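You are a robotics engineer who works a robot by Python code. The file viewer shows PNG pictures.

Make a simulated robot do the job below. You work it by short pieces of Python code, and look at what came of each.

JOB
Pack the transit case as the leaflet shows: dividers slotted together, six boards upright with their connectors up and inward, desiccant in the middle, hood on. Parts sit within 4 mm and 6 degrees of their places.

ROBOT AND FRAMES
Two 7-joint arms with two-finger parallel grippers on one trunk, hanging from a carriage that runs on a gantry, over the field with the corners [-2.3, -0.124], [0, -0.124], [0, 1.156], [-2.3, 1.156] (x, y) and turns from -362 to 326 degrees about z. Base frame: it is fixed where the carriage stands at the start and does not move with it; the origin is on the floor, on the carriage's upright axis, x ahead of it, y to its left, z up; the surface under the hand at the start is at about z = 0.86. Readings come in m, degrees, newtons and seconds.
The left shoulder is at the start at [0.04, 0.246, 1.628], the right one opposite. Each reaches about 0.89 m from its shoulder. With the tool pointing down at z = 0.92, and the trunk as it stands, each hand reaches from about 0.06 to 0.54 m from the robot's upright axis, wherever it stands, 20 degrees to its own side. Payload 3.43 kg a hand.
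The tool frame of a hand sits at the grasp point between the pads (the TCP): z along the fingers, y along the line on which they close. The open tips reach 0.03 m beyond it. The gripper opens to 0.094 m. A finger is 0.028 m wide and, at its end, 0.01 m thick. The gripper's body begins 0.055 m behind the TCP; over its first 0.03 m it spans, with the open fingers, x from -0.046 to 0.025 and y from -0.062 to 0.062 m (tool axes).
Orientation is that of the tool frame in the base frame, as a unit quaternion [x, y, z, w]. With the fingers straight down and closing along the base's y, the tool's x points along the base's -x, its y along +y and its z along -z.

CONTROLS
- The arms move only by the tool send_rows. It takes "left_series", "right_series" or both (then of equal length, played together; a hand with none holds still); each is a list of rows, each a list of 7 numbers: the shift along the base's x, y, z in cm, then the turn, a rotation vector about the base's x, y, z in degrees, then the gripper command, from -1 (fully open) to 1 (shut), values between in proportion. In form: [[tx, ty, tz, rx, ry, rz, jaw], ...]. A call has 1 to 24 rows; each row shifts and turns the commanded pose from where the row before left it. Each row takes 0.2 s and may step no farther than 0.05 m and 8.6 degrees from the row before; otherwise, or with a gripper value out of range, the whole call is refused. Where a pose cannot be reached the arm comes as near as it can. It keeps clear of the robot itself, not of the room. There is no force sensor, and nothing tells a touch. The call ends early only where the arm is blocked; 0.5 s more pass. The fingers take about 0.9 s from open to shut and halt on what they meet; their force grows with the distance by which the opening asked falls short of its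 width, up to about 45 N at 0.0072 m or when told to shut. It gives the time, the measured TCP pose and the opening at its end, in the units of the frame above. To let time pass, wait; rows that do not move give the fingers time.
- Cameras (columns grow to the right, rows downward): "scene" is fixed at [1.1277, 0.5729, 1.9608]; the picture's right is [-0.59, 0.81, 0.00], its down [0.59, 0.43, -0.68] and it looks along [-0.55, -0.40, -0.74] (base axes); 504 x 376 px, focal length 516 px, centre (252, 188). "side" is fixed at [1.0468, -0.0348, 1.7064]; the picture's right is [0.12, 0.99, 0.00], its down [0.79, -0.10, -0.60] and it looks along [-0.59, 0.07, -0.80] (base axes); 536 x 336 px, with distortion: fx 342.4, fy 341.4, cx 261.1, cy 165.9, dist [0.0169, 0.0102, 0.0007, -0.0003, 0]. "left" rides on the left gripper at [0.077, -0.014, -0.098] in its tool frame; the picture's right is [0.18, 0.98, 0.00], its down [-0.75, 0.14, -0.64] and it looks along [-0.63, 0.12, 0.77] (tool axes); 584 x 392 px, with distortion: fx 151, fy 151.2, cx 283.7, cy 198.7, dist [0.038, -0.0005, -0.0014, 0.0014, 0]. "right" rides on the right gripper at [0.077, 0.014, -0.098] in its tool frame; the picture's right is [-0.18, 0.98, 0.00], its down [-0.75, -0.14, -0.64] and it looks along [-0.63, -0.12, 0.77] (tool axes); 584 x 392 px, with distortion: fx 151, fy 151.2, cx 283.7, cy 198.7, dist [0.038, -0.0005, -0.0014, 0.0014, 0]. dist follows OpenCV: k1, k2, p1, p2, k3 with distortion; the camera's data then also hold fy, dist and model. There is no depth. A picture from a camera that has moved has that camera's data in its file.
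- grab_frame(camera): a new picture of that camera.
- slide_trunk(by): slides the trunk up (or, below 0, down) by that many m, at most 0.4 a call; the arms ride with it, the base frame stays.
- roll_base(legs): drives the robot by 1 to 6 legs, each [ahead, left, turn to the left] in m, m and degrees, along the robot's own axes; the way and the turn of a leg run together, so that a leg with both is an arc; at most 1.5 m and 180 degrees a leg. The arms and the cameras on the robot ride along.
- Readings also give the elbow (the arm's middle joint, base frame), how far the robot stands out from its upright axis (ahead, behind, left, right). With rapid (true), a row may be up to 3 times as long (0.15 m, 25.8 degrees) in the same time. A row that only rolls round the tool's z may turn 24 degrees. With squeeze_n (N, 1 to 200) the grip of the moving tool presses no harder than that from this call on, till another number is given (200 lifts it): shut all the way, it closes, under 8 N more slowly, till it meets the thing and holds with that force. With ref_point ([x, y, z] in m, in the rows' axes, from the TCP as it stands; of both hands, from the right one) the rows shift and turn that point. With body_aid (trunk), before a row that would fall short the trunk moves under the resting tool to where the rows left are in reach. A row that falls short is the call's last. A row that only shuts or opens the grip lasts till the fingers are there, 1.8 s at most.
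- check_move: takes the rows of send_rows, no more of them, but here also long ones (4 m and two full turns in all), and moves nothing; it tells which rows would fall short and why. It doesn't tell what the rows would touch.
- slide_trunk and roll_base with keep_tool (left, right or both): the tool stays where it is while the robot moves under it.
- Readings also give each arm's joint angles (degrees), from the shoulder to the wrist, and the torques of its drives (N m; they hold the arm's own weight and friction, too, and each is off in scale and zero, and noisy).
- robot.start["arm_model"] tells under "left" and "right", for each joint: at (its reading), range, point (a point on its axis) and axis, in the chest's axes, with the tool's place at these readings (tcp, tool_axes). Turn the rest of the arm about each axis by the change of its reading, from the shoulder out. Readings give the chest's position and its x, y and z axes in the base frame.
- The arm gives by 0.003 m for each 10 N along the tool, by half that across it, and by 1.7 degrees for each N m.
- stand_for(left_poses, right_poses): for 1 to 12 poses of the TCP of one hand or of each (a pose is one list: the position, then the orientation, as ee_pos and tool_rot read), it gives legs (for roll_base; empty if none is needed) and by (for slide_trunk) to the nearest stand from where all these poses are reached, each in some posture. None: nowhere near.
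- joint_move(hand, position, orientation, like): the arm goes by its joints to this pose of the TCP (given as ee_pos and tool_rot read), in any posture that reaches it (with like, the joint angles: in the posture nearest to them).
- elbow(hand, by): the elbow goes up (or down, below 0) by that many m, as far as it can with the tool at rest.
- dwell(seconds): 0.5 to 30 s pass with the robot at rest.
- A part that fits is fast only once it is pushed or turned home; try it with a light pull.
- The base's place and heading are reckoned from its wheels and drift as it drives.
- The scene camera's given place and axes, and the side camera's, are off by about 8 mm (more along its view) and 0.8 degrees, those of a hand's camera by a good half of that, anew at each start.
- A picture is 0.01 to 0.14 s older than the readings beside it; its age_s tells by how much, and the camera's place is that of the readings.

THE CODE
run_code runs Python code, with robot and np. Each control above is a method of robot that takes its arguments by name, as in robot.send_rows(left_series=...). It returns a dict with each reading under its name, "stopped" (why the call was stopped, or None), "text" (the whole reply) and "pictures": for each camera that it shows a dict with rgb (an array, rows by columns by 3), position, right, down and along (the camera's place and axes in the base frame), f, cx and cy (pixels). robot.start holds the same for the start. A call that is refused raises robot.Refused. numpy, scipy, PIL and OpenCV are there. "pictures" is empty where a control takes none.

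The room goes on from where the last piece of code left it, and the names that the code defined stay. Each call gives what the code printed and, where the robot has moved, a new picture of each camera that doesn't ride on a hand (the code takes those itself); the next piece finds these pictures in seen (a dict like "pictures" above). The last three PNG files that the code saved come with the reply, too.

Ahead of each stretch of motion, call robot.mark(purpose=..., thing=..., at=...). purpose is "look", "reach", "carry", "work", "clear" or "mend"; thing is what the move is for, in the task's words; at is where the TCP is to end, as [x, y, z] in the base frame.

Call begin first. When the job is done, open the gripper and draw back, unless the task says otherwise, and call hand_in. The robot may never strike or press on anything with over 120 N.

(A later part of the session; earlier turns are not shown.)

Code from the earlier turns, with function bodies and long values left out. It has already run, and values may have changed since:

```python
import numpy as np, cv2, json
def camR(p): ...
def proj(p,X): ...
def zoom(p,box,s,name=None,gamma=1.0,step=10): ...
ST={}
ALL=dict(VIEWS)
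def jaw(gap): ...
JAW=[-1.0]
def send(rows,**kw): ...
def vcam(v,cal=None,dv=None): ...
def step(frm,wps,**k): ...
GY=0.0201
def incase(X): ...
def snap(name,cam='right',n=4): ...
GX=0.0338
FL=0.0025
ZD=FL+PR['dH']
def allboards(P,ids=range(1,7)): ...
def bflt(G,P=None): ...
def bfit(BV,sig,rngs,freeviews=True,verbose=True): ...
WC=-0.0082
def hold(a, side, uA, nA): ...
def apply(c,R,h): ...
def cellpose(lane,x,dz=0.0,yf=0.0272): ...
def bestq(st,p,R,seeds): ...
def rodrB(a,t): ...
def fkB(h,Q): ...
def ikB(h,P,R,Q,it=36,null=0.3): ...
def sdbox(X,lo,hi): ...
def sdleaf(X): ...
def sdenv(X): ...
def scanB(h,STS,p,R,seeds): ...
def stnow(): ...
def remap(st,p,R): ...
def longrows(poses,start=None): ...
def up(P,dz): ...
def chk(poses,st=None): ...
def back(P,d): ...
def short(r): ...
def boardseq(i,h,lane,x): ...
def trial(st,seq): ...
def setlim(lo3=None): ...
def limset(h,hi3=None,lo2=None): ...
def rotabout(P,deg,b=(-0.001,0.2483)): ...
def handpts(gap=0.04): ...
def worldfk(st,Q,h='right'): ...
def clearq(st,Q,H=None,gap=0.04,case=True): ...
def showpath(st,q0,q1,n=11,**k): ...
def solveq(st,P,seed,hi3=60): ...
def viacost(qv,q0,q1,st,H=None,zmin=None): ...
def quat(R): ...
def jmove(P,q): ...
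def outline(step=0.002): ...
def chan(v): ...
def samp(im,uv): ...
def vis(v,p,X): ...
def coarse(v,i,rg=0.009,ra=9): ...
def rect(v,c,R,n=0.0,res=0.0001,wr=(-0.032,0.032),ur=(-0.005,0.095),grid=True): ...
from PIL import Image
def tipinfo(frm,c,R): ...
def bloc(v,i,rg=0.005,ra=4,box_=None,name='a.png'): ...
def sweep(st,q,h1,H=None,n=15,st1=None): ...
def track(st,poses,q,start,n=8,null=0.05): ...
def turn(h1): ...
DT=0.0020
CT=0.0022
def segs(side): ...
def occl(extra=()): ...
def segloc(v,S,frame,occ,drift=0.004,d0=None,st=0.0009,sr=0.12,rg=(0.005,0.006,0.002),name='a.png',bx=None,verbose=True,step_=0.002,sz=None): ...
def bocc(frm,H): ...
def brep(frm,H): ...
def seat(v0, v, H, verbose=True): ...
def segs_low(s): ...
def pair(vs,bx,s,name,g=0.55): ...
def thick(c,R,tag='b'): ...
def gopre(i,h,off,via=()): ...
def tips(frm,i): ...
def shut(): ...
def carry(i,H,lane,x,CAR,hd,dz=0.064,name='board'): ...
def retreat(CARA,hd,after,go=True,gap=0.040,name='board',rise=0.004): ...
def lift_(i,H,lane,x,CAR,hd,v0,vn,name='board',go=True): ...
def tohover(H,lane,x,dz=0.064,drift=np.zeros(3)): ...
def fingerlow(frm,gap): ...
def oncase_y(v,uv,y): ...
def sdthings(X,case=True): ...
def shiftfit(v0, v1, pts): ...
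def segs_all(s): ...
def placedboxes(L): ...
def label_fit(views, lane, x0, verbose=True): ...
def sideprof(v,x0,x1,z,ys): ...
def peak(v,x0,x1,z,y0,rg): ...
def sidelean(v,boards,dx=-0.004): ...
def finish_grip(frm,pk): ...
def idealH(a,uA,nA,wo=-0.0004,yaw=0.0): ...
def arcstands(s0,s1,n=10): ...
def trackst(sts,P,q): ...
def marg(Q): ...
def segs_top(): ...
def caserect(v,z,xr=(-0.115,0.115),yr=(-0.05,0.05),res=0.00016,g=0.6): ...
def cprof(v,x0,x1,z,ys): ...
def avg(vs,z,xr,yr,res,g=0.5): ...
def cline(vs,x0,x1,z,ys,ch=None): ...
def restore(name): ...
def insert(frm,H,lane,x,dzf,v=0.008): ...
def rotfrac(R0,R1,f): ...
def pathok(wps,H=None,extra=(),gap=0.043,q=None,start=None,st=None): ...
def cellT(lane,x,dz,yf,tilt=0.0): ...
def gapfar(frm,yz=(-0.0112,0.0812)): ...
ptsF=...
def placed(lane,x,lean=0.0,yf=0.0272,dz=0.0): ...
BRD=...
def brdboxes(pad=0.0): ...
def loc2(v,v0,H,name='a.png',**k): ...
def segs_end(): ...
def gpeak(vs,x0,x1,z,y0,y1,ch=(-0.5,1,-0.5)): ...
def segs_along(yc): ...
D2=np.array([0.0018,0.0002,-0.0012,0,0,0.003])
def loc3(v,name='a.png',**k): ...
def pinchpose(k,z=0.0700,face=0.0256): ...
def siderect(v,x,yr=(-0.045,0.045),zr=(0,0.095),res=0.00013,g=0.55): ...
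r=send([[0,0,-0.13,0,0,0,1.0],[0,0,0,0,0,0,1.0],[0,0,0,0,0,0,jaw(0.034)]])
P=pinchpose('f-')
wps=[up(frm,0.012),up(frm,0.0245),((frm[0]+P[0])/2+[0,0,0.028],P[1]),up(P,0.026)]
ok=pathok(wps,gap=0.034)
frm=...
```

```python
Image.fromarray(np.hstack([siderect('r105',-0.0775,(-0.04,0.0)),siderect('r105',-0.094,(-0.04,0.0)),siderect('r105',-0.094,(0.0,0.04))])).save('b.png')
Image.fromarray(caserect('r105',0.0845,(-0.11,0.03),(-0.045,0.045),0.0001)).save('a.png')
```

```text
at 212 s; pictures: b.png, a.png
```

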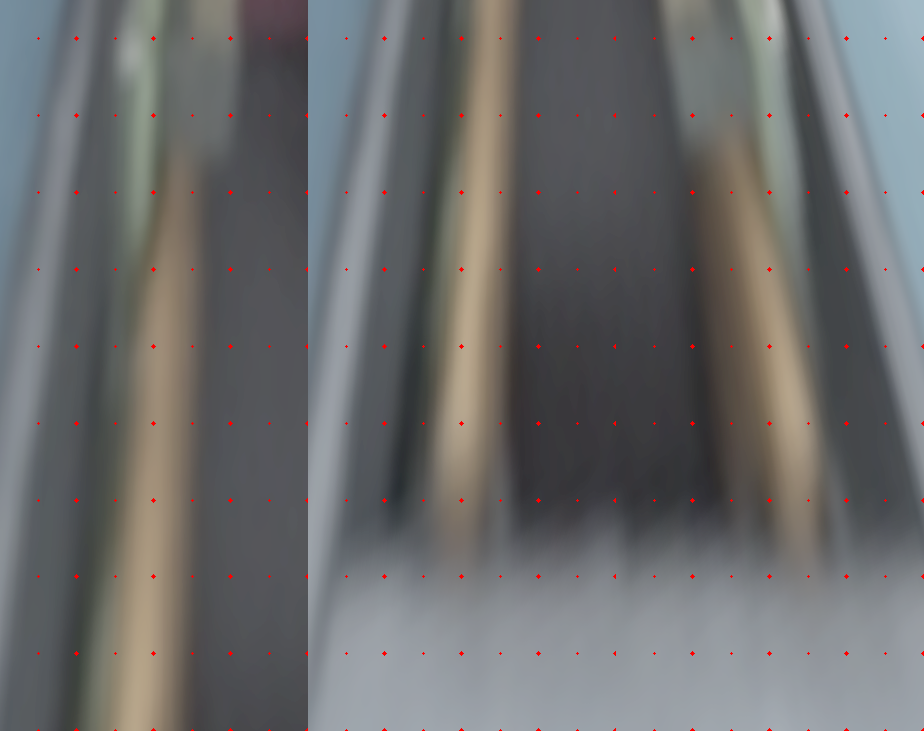

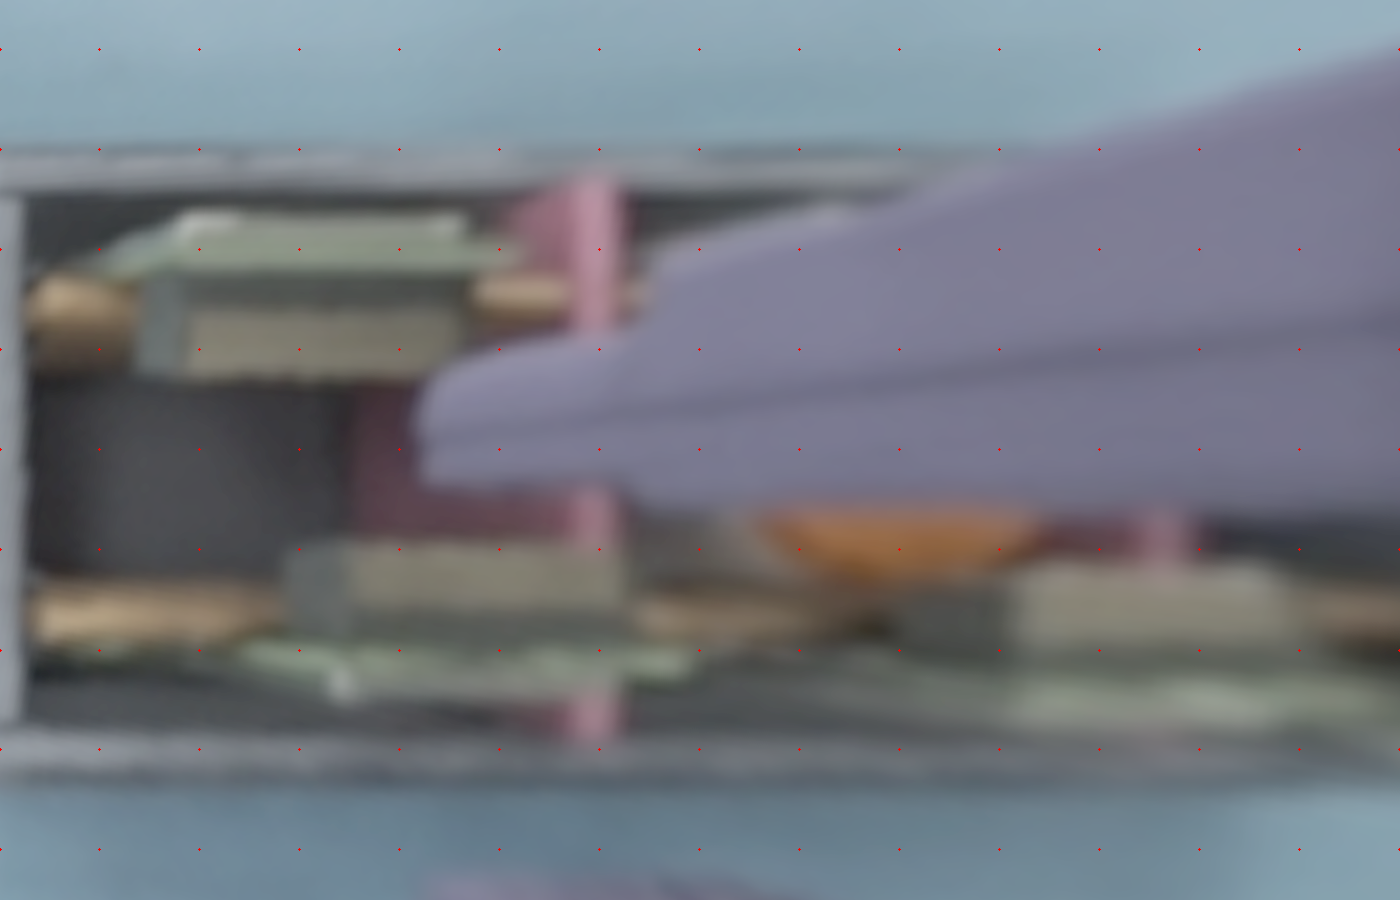

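```python
def enh(im,lo=2,hi=80):
    a=im.astype(float); l,h=np.percentile(a,[lo,hi]); return np.clip((a-l)/(h-l)*255,0,255).astype(np.uint8)
A_=[siderect('r104',-0.094,(0.01,0.04),(0.0,0.095),0.0001),siderect('r105',-0.094,(0.01,0.04),(0.0,0.095),0.0001),siderect('r100',-0.094,(0.01,0.04),(0.0,0.095),0.0001),siderect('r105',-0.094,(-0.04,-0.01),(0.0,0.095),0.0001),siderect('r99',-0.094,(-0.04,-0.01),(0.0,0.095),0.0001)]
Image.fromarray(np.hstack([enh(a,2,90) for a in A_])).save('a.png')
for v in ['r99','r100','r101','r102','r103','r104','r105']: print(v,np.round(incase(vcam(v)['position'])*1000,1))
pair(['s67','s70','s71'],(225,180,290,240),8,'b.png')
```

```text
r99 [-95.2  11.7 252.3]
r100 [-152.6   36.9  214.9]
r101 [-151.2   34.6  190.4]
r102 [-151.3   34.3  190.2]
r103 [-151.    34.   191.8]
r104 [-151.1   35.6  189.5]
r105 [-136.8   -8.   216. ]
at 212 s; pictures: a.png, b.png
```

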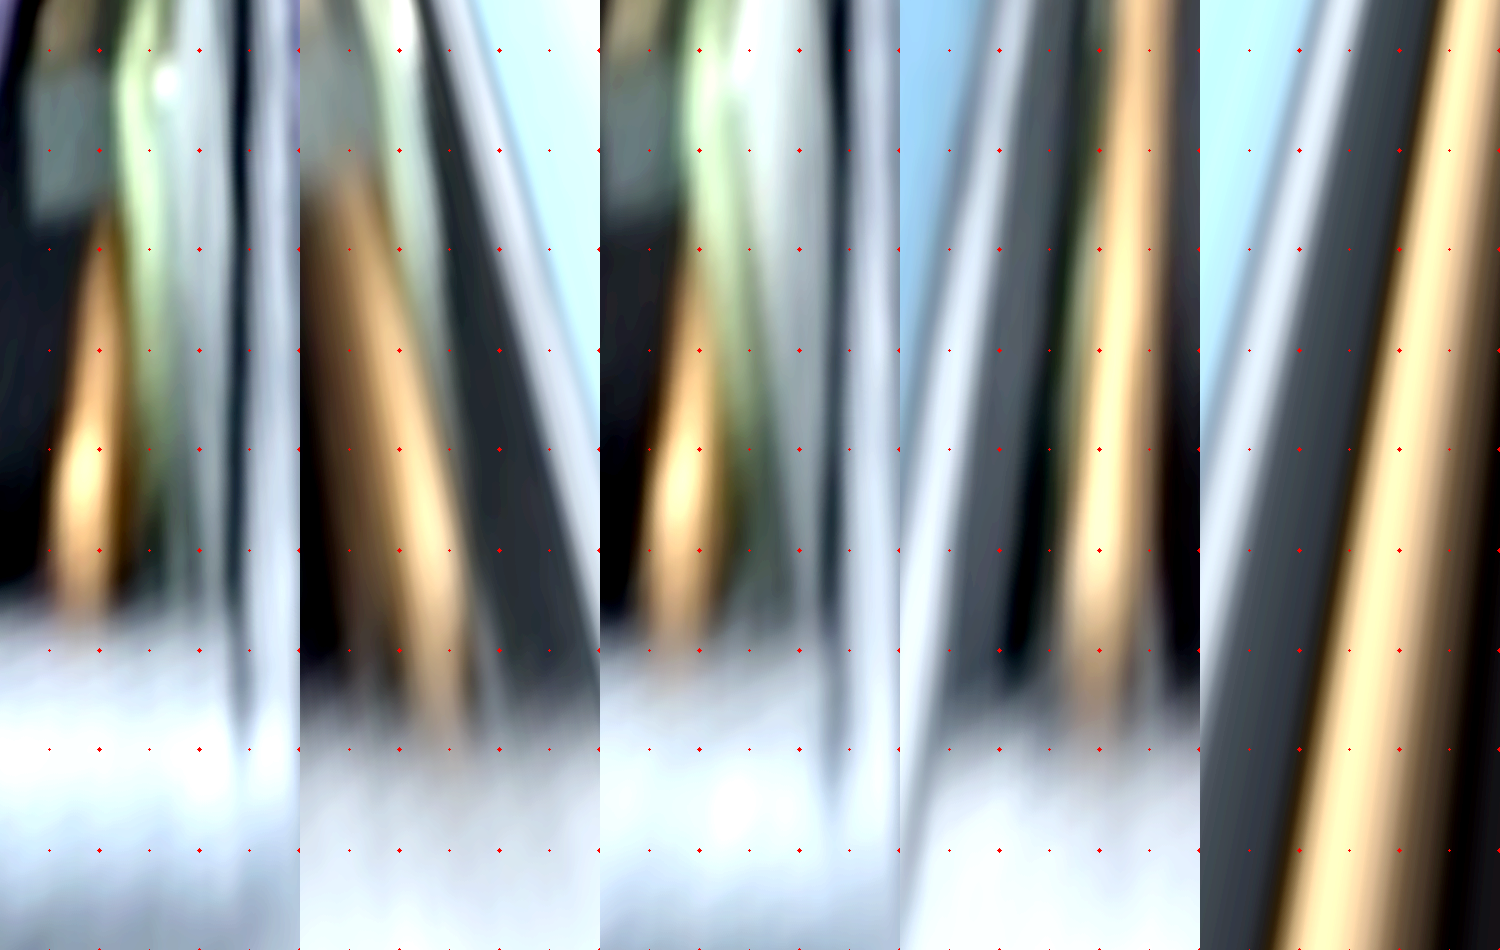

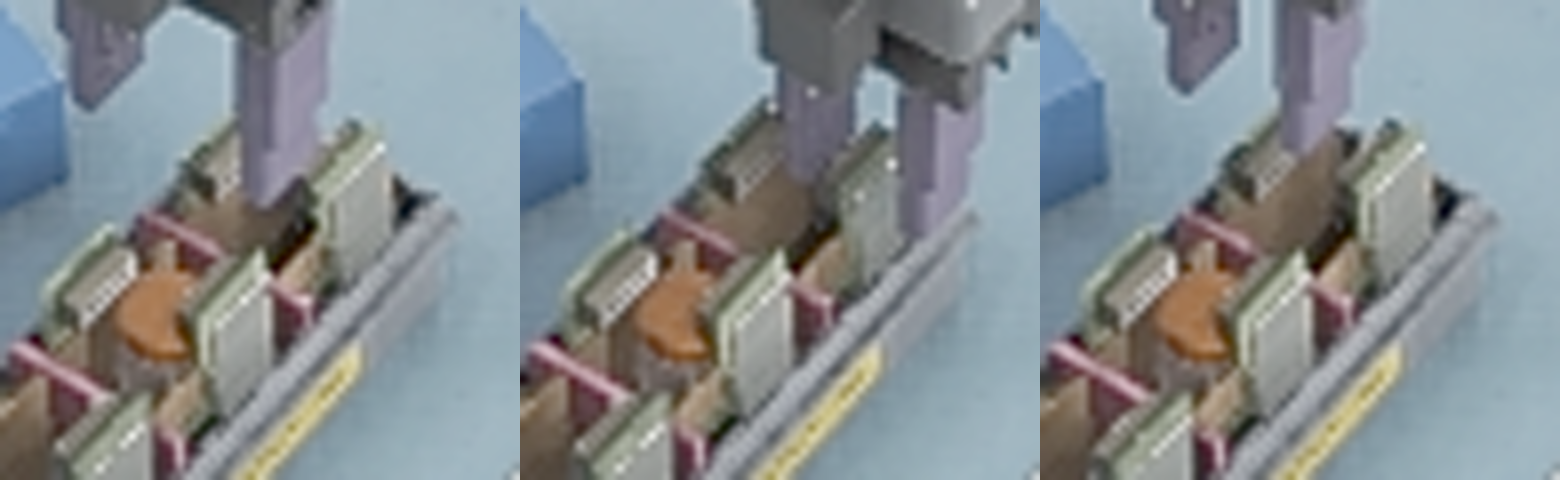

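```python
ks=[k for k in ALL if k[0]=='r' and k[1:].isdigit() and int(k[1:])>=48]
print([(k,round(ALL[k]['gap']*1000)) for k in ks])
T=[]
for k in ks:
    im=cv2.resize(((ALL[k]['rgb'][60:300,160:420]/255)**0.7*255).astype(np.uint8),(195,180)); cv2.putText(im,k,(3,15),0,0.5,(255,0,0),1); T.append(im)
while len(T)%8: T.append(np.zeros_like(T[0]))
Image.fromarray(np.vstack([np.hstack(T[i:i+8]) for i in range(0,len(T),8)])).save('a.png')
```

```text
[('r48', 30), ('r49', 30), ('r50', 30), ('r51', 44), ('r52', 40), ('r53', 40), ('r54', 40), ('r55', 40), ('r56', 30), ('r57', 30), ('r58', 30), ('r59', 30), ('r60', 44), ('r61', 40), ('r62', 40), ('r63', 40), ('r64', 30), ('r65', 30), ('r66', 30), ('r67', 30), ('r68', 30), ('r69', 30), ('r70', 44), ('r71', 40), ('r72', 40), ('r73', 40), ('r74', 30), ('r75', 30), ('r76', 30), ('r77', 30), ('r78', 30), ('r79', 30), ('r80', 43), ('r81', 40), ('r82', 40), ('r83', 30), ('r84', 30), ('r85', 30), ('r86', 30), ('r87', 30), ('r88', 43), ('r89', 40), ('r90', 40), ('r91', 30), ('r92', 30), ('r93', 30), ('r94', 30), ('r95', 30), ('r96', 30), ('r97', 30), ('r98', 43), ('r99', 54), ('r100', 38), ('r101', 34), ('r102', 15), ('r103', 15), ('r104', 34), ('r105', 34)]
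at 212 s; pictures: a.png
```

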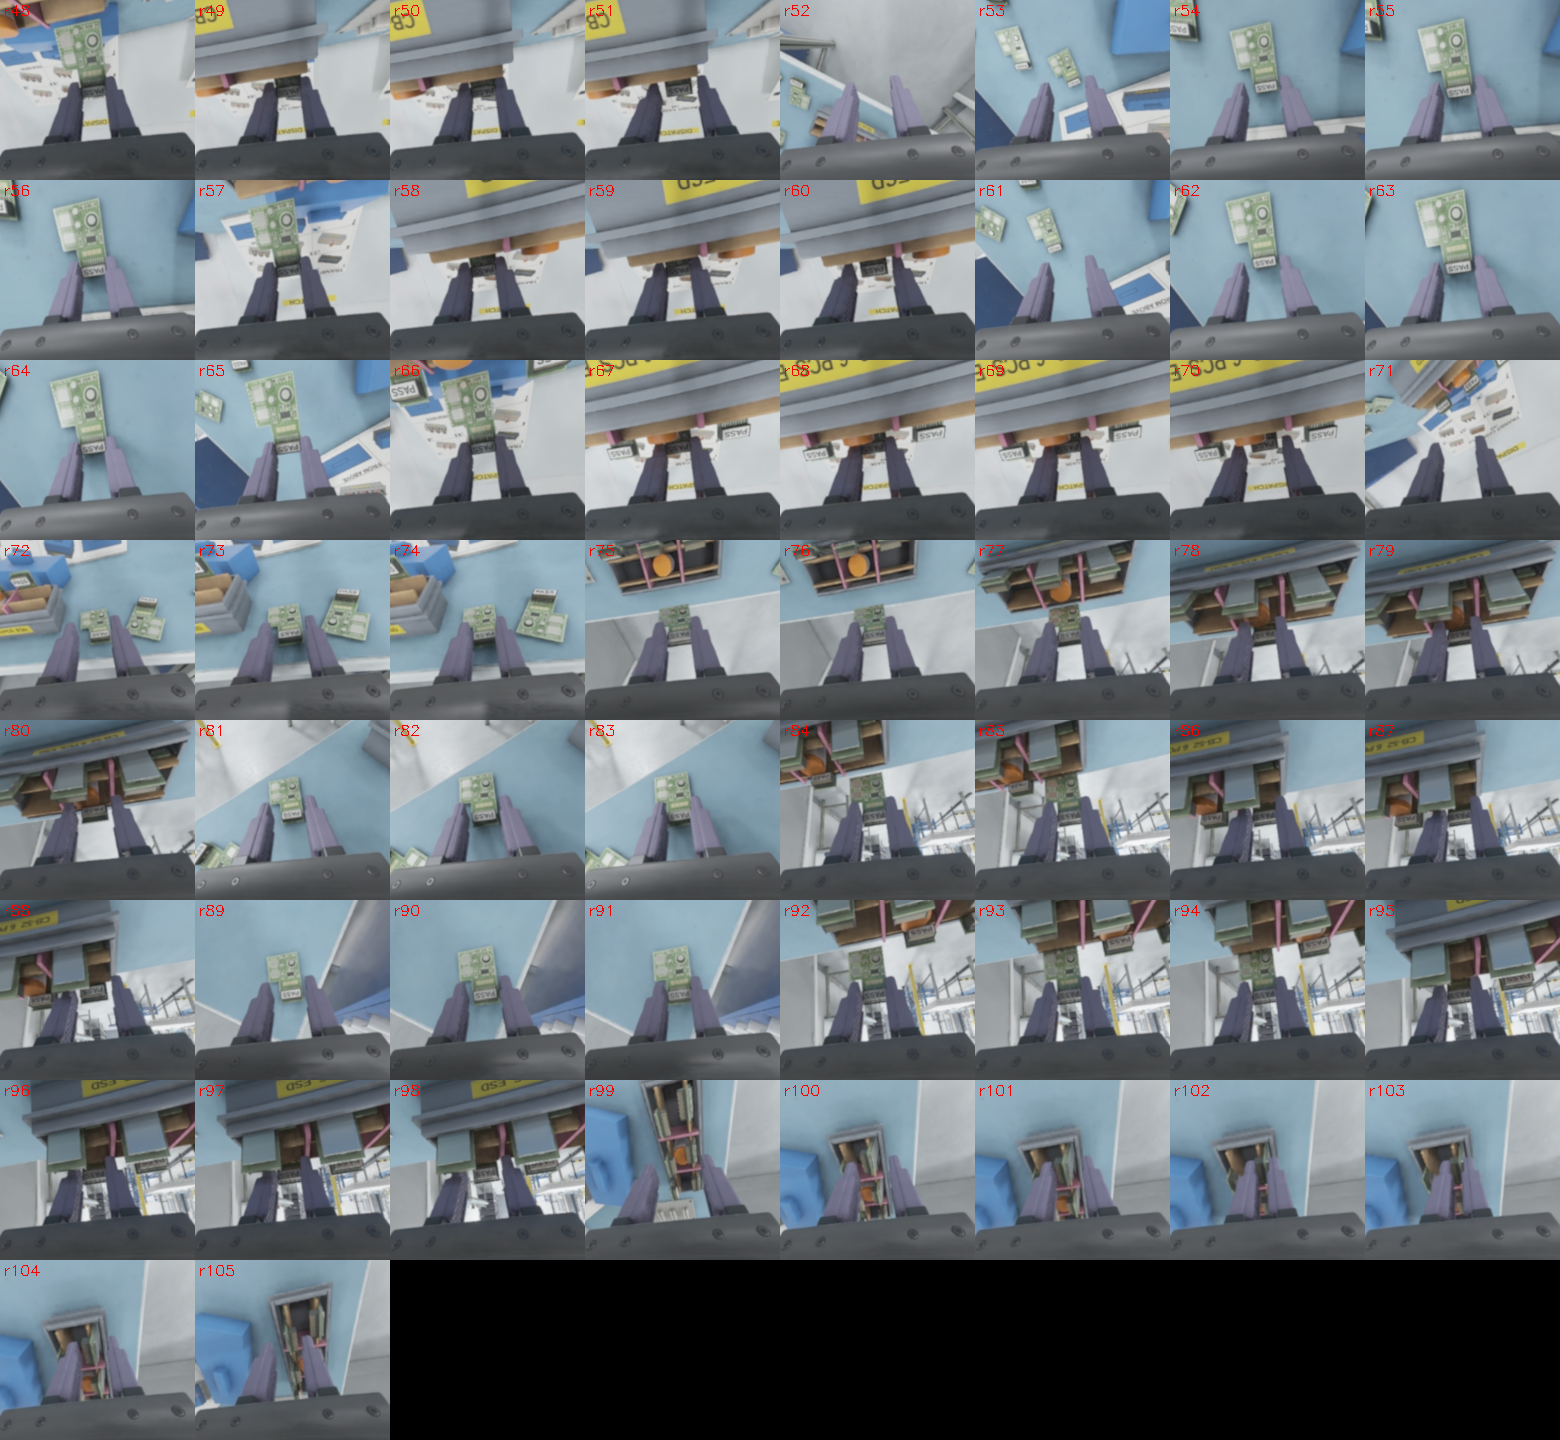

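```python
zoom(ALL['r73'],(240,130,410,220),9,'a.png',0.7,20)
zoom(ALL['r62'],(230,65,340,195),8,'b.png',0.8,20)
Image.fromarray(np.hstack([enh(siderect(v,-0.094,(0.005,0.04),(0.0,0.095),0.0001),2,90) for v in ['r100','r101','r102','r103','r104']])).save('c.png')
```

```text
at 212 s; pictures: a.png, b.png, c.png
```

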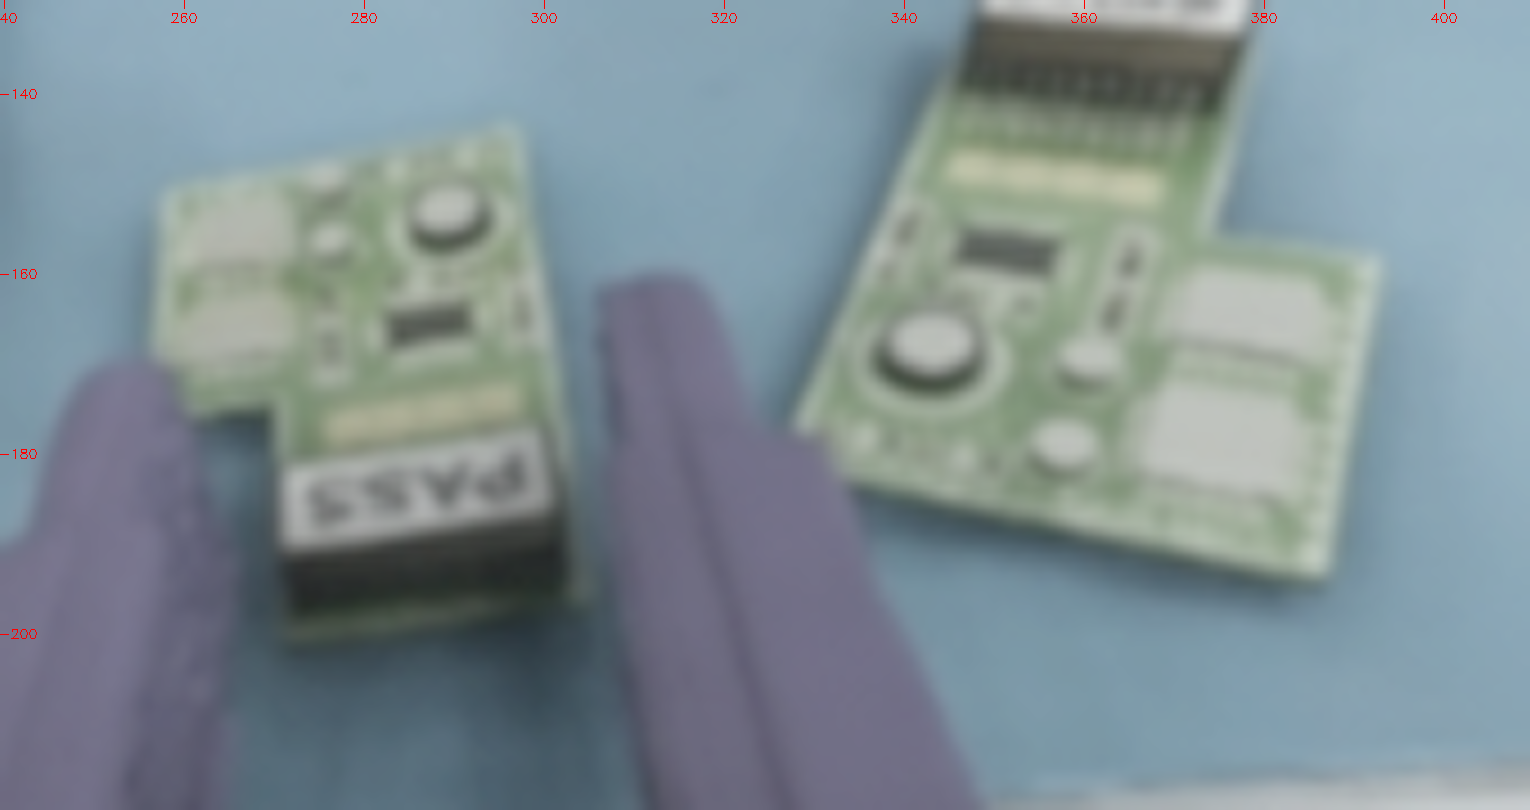

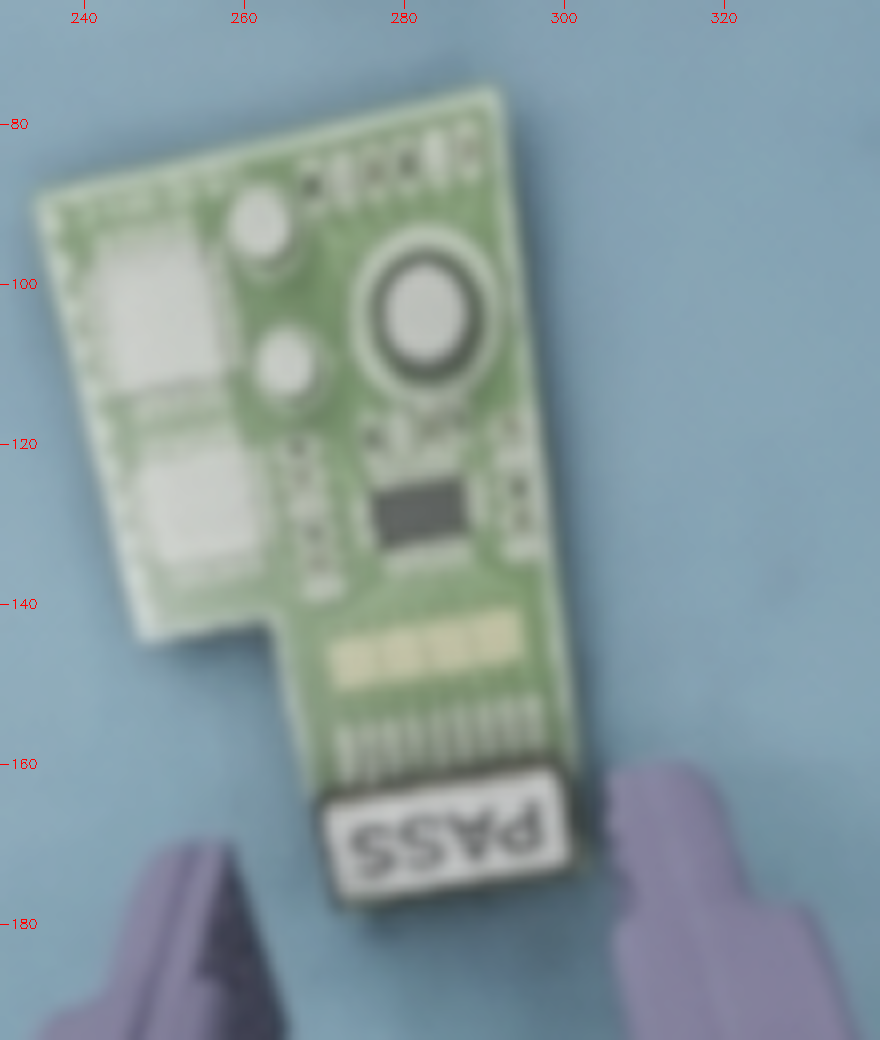

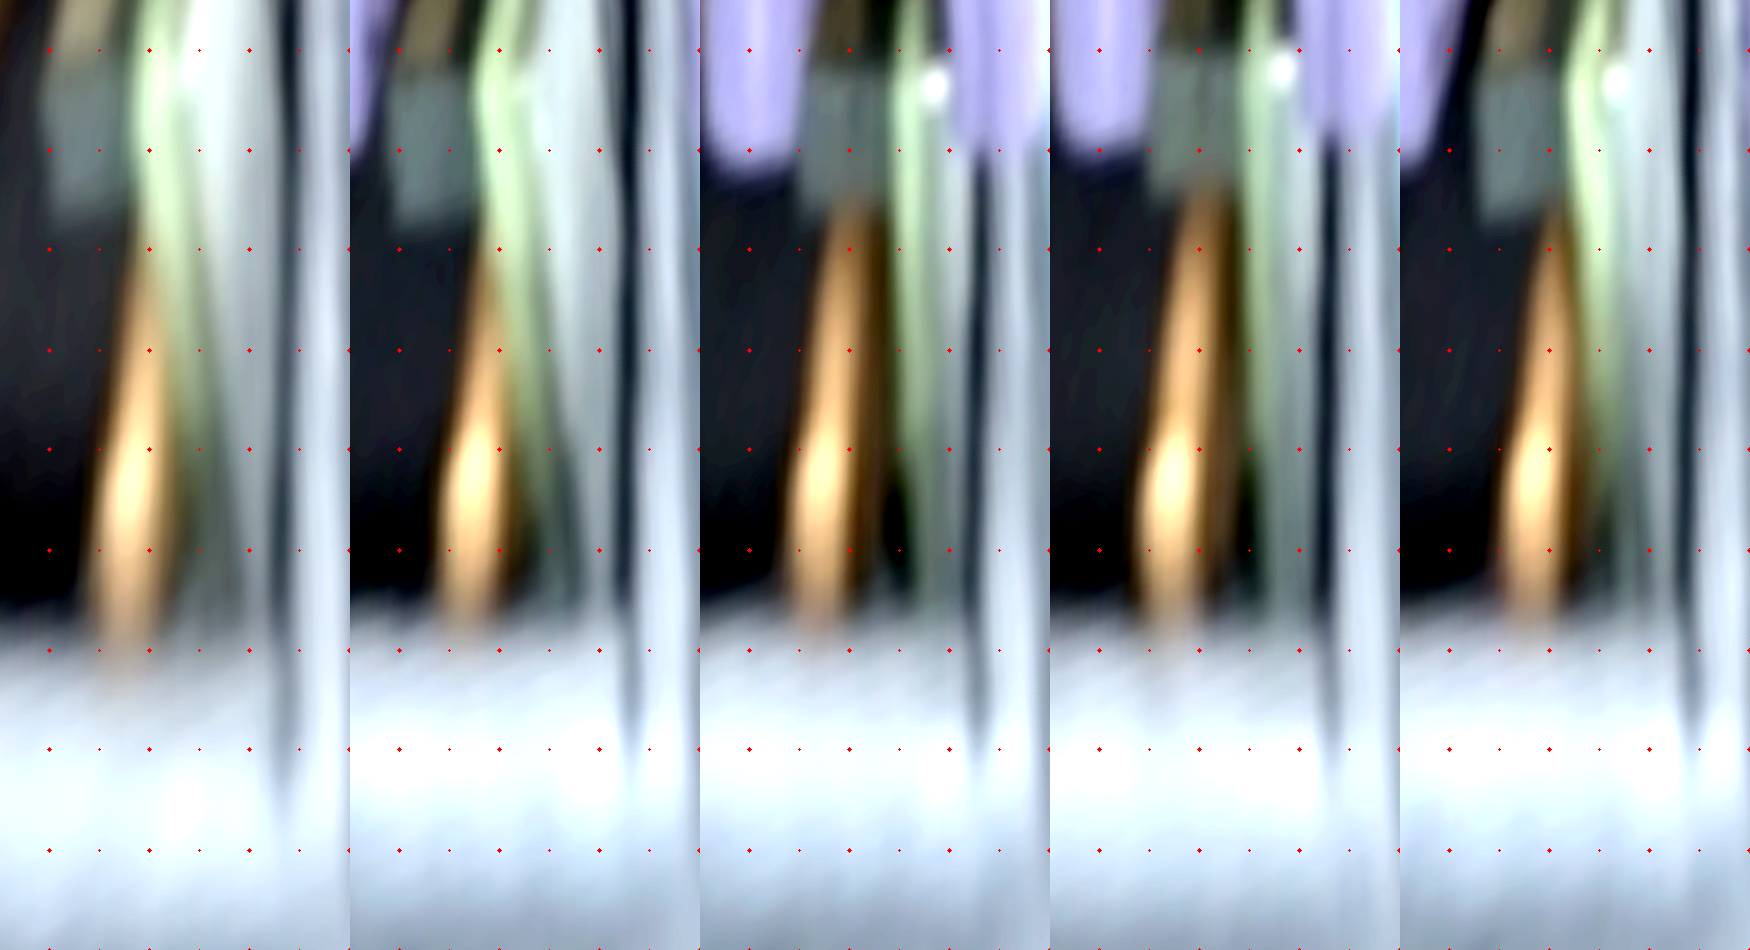

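```python
print({k:ALL[k].get('t') for k in ['s67','r100','r101','r102','s68','r103','s69','r104','s70','r105','s71']})
print([k for k in ALL['r104'].keys()])
snap('s72','scene'); snap('r106'); snap('d72','side')
pair(['s67','s69','s70','s71','s72'],(258,190,280,220),15,'a.png',0.7)
pair(['d67','d70','d72'],(250,130,295,205),11,'b.png',0.7)
```

```text
{'s67': None, 'r100': None, 'r101': None, 'r102': None, 's68': None, 'r103': None, 's69': None, 'r104': None, 's70': None, 'r105': None, 's71': None}
['position', 'right', 'down', 'along', 'f', 'cx', 'cy', 'fy', 'dist', 'model', 'age_s', 'rgb', 'state', 'cam', 'ee', 'eq', 'gap', 'q', 'raw', 'fused']
at 212 s; pictures: a.png, b.png
```

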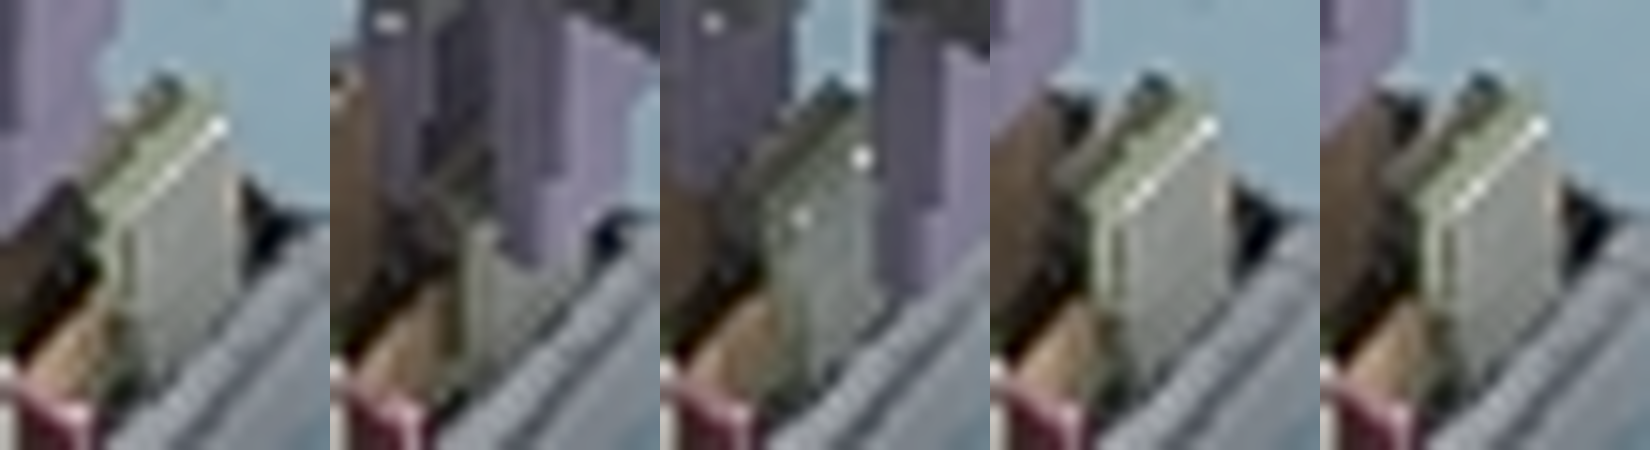

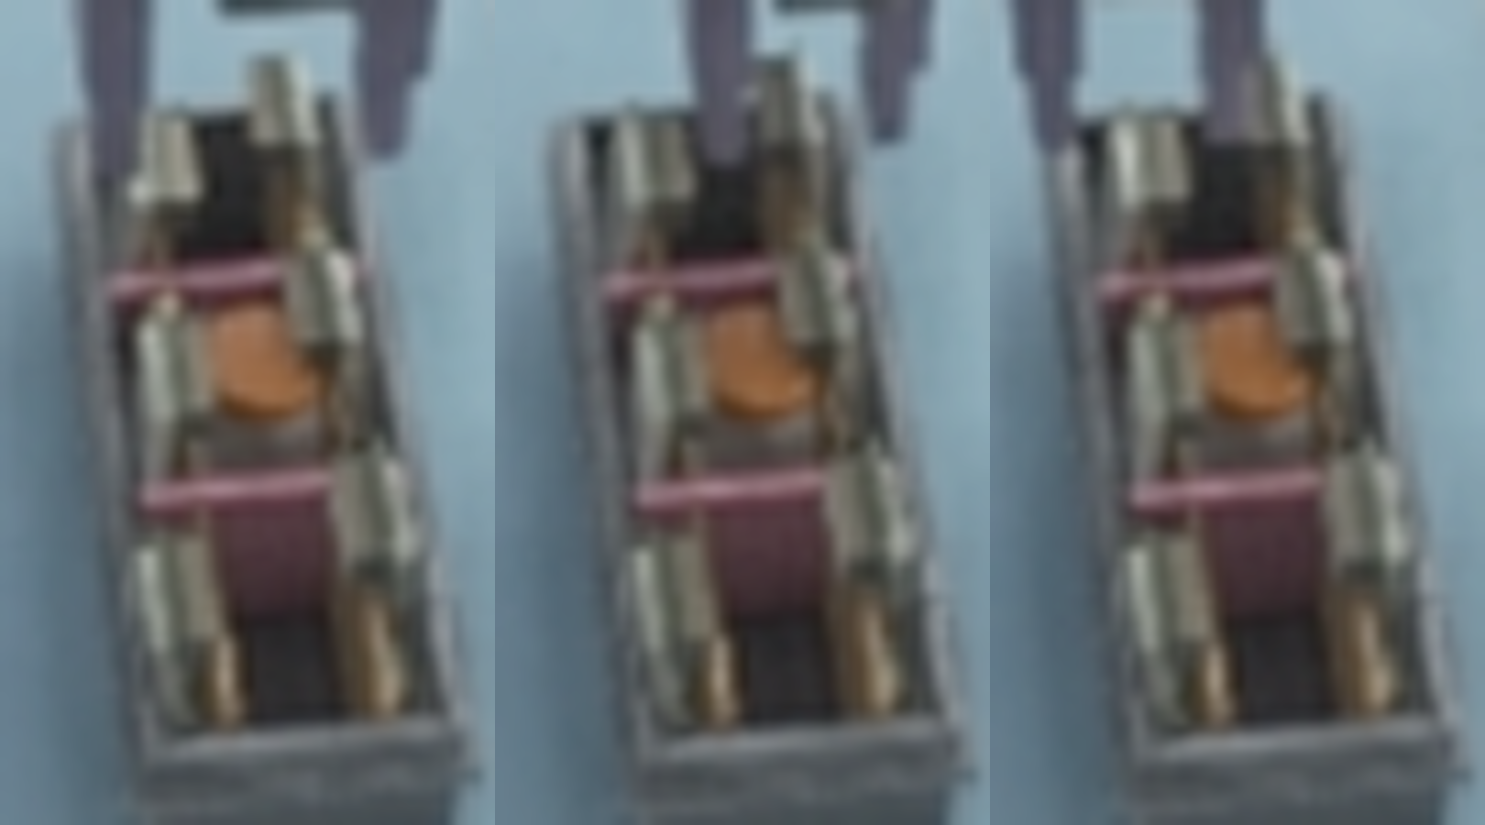

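```python
ks=[k for k in ALL if k[0]=='s' and k[1:].isdigit() and 44<=int(k[1:])<=66]
T=[]
for k in ks:
    im=cv2.resize(((ALL[k]['rgb'][150:260,200:300]/255)**0.8*255).astype(np.uint8),None,fx=2.6,fy=2.6,interpolation=cv2.INTER_CUBIC); cv2.putText(im,k,(3,15),0,0.5,(255,0,0),1); T.append(im)
while len(T)%6: T.append(np.zeros_like(T[0]))
Image.fromarray(np.vstack([np.hstack(T[i:i+6]) for i in range(0,len(T),6)])).save('a.png')
ks=[k for k in ALL if k[0]=='d' and k[1:].isdigit() and 36<=int(k[1:])<=66]
T=[]
for k in ks:
    im=cv2.resize(((ALL[k]['rgb'][110:210,235:315]/255)**0.8*255).astype(np.uint8),None,fx=2.8,fy=2.8,interpolation=cv2.INTER_CUBIC); cv2.putText(im,k,(3,15),0,0.5,(255,0,0),1); T.append(im)
while len(T)%7: T.append(np.zeros_like(T[0]))
Image.fromarray(np.vstack([np.hstack(T[i:i+7]) for i in range(0,len(T),7)])).save('b.png')
```

```text
at 212 s; pictures: a.png, b.png
```

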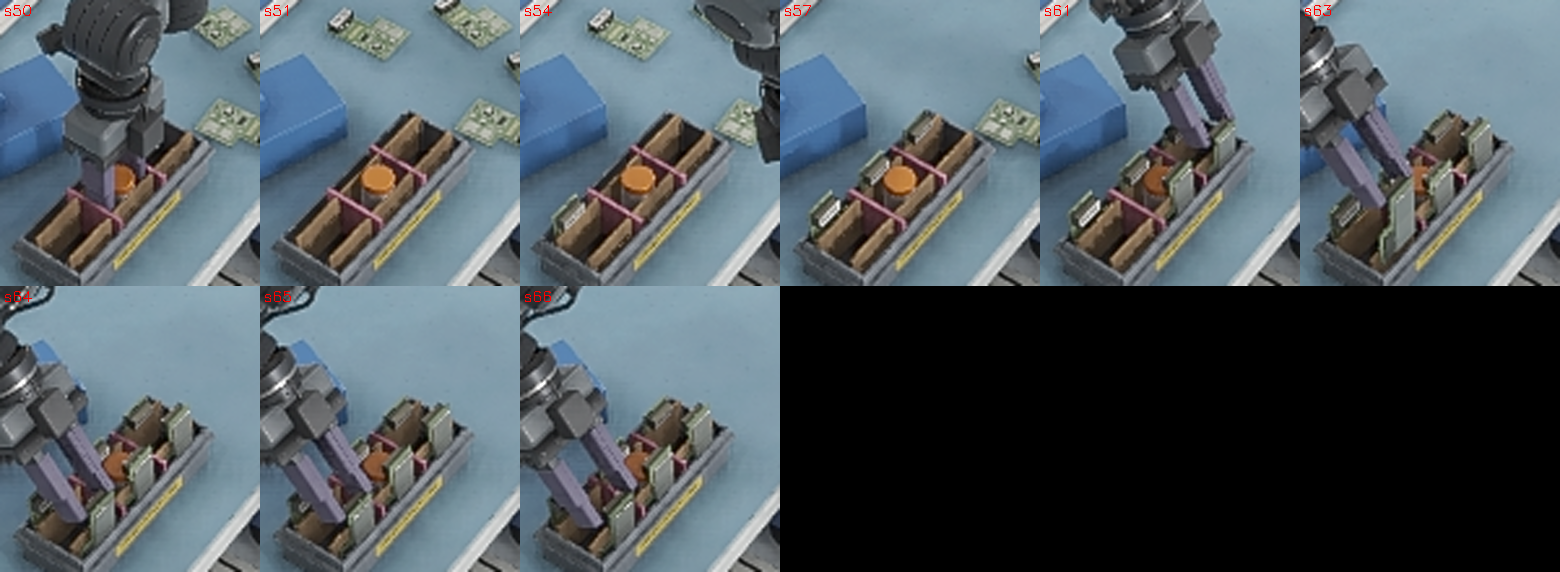

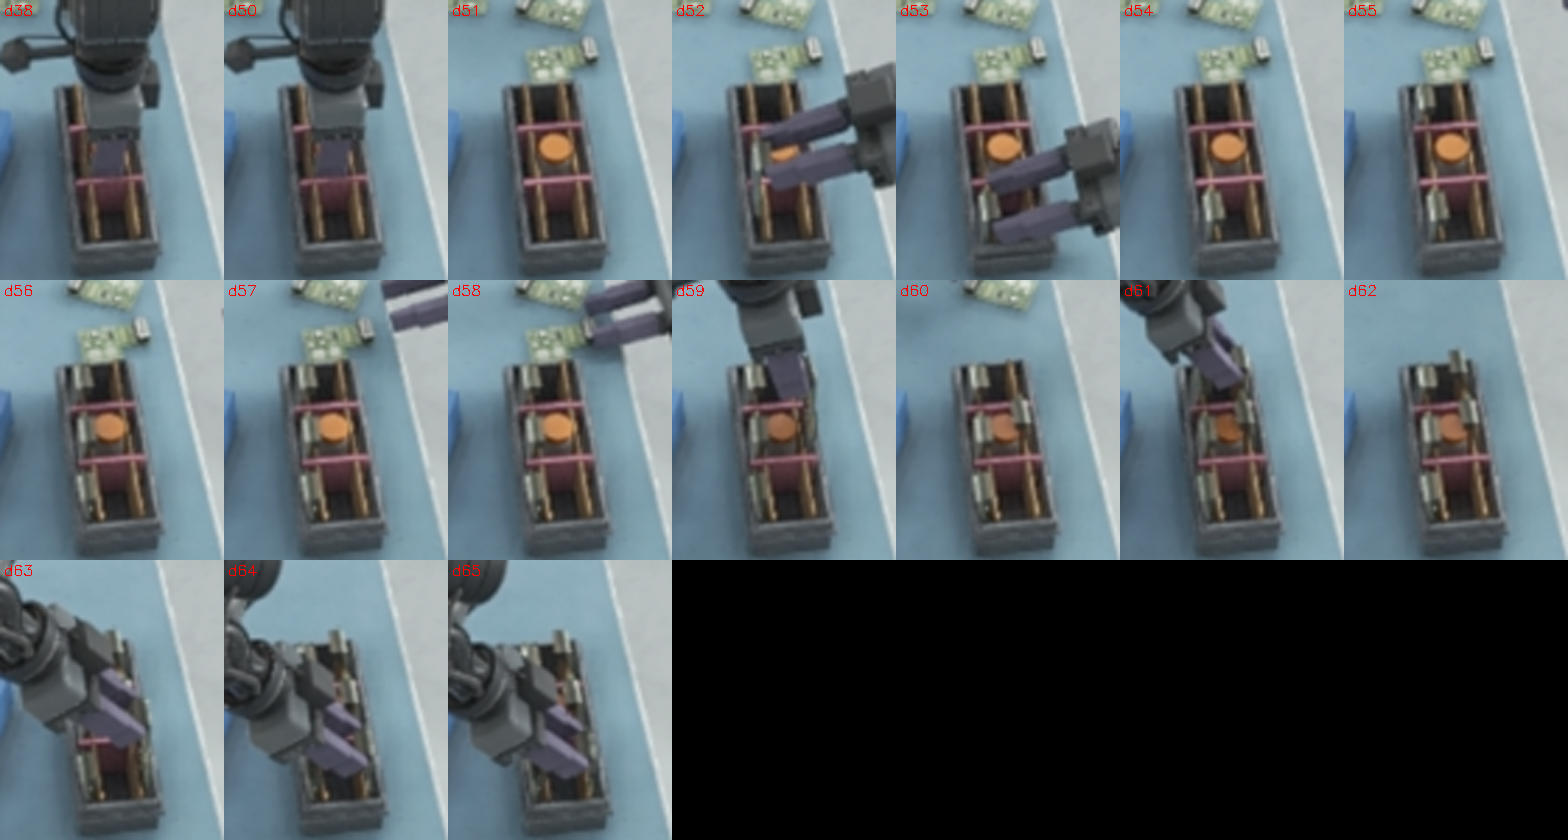

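```python
zoom(ALL['s63'],(222,210,256,258),20,'a.png',0.7,10)
zoom(ALL['d52'],(256,150,280,198),20,'b.png',0.7,10)
zoom(ALL['d59'],(275,122,299,176),18,'c.png',0.7,10)
```

```text
at 212 s; pictures: a.png, b.png, c.png
```

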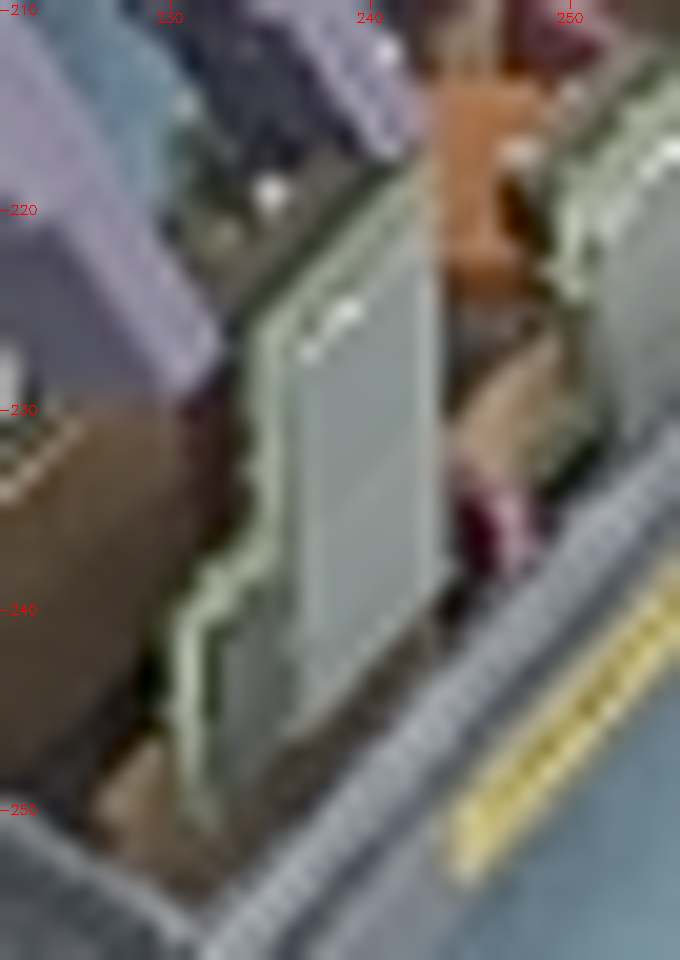

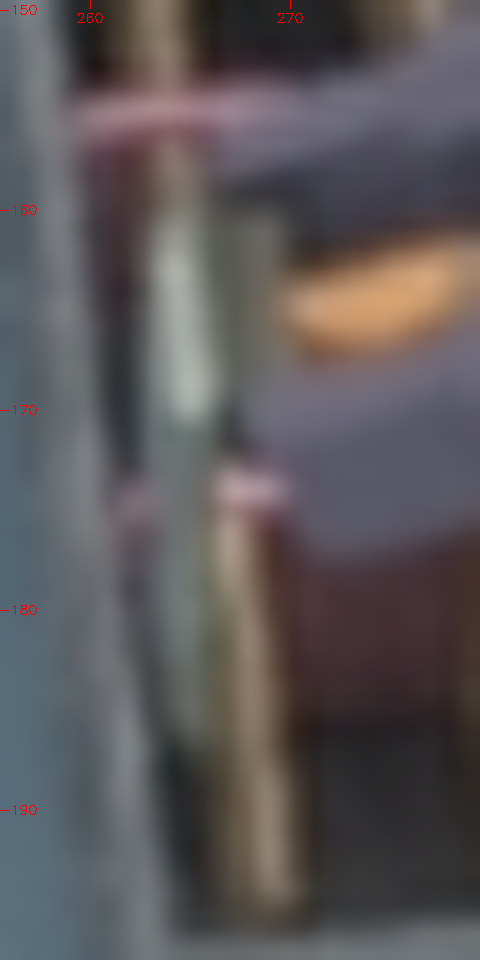

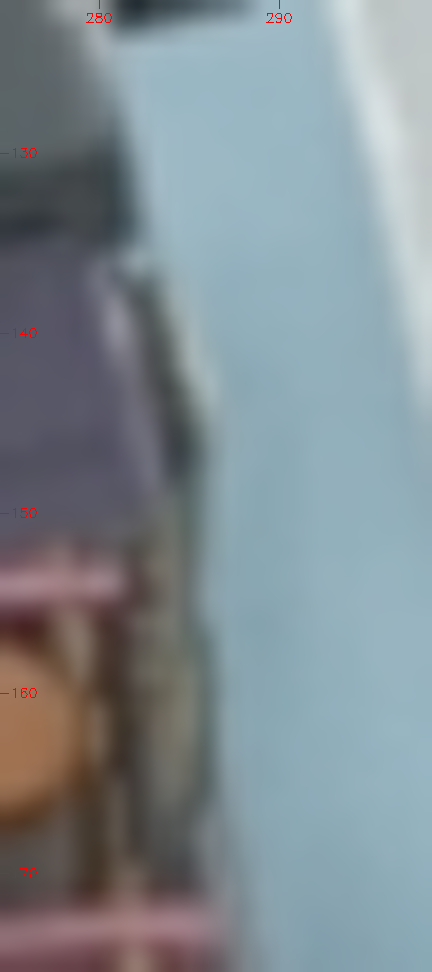

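```python
from scipy.ndimage import gaussian_filter, binary_dilation
print(GY,GX,FL,ZD,DT,CT)
def rays_roi(p,bx,s):
    us=bx[0]+(np.arange((bx[2]-bx[0])*s)+0.5)/s-0.5; vs=bx[1]+(np.arange((bx[3]-bx[1])*s)+0.5)/s-0.5
    U,V=np.meshgrid(us,vs); rs=np.random.RandomState(1); U=U+(rs.rand(*U.shape)-.5)/s; V=V+(rs.rand(*U.shape)-.5)/s
    x=(U-p['cx'])/p['f']; y=(V-p['cy'])/p.get('fy',p['f']); d=p.get('dist')
    if d is not None:
        k1,k2,p1,p2,k3=d; x0,y0=x.copy(),y.copy()
        for i in range(12):
            r2=x*x+y*y; ra=1+k1*r2+k2*r2*r2+k3*r2**3; x,y=(x0-2*p1*x*y-p2*(r2+2*x*x))/ra,(y0-p1*(r2+2*y*y)-2*p2*x*y)/ra
    return np.stack([x,y,np.ones_like(x)],-1).astype(np.float32)
def cast(C,Dw,Bs):
    T=np.full(Dw.shape[:2],np.inf,np.float32); I=np.full(Dw.shape[:2],-1,np.int32)
    for i,(c,R,h) in enumerate(Bs):
        o=((C-c)@R).astype(np.float32); d=Dw@R.astype(np.float32); inv=1/np.where(np.abs(d)<1e-9,1e-9,d); a=-o*inv; b=np.abs(inv)*h.astype(np.float32); t0=a-b; t1=a+b
        tn=t0.max(-1); hit=(tn<t1.min(-1))&(tn>0)&(tn<T); T[hit]=tn[hit]; I[hit]=i*3+t0[hit].argmax(-1)
    return T,I
p=vcam('r101'); d=rays_roi(p,(270,140,300,200),1); X=p['position']+0.15*(d@camR(p)); print(proj(p,X[0,:3]),proj(p,X[-1,-1]))
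pair(['r100','r101','r102','r103','r104'],(255,130,310,210),6,'a.png',0.6)
```

```text
0.0201 0.0338 0.0025 0.05873354699279399 0.002 0.0022
[[269.917  140.4779]
 [271.2203 139.7508]
 [271.5001 139.8336]] [298.9207 198.5001]
at 212 s; pictures: a.png
```

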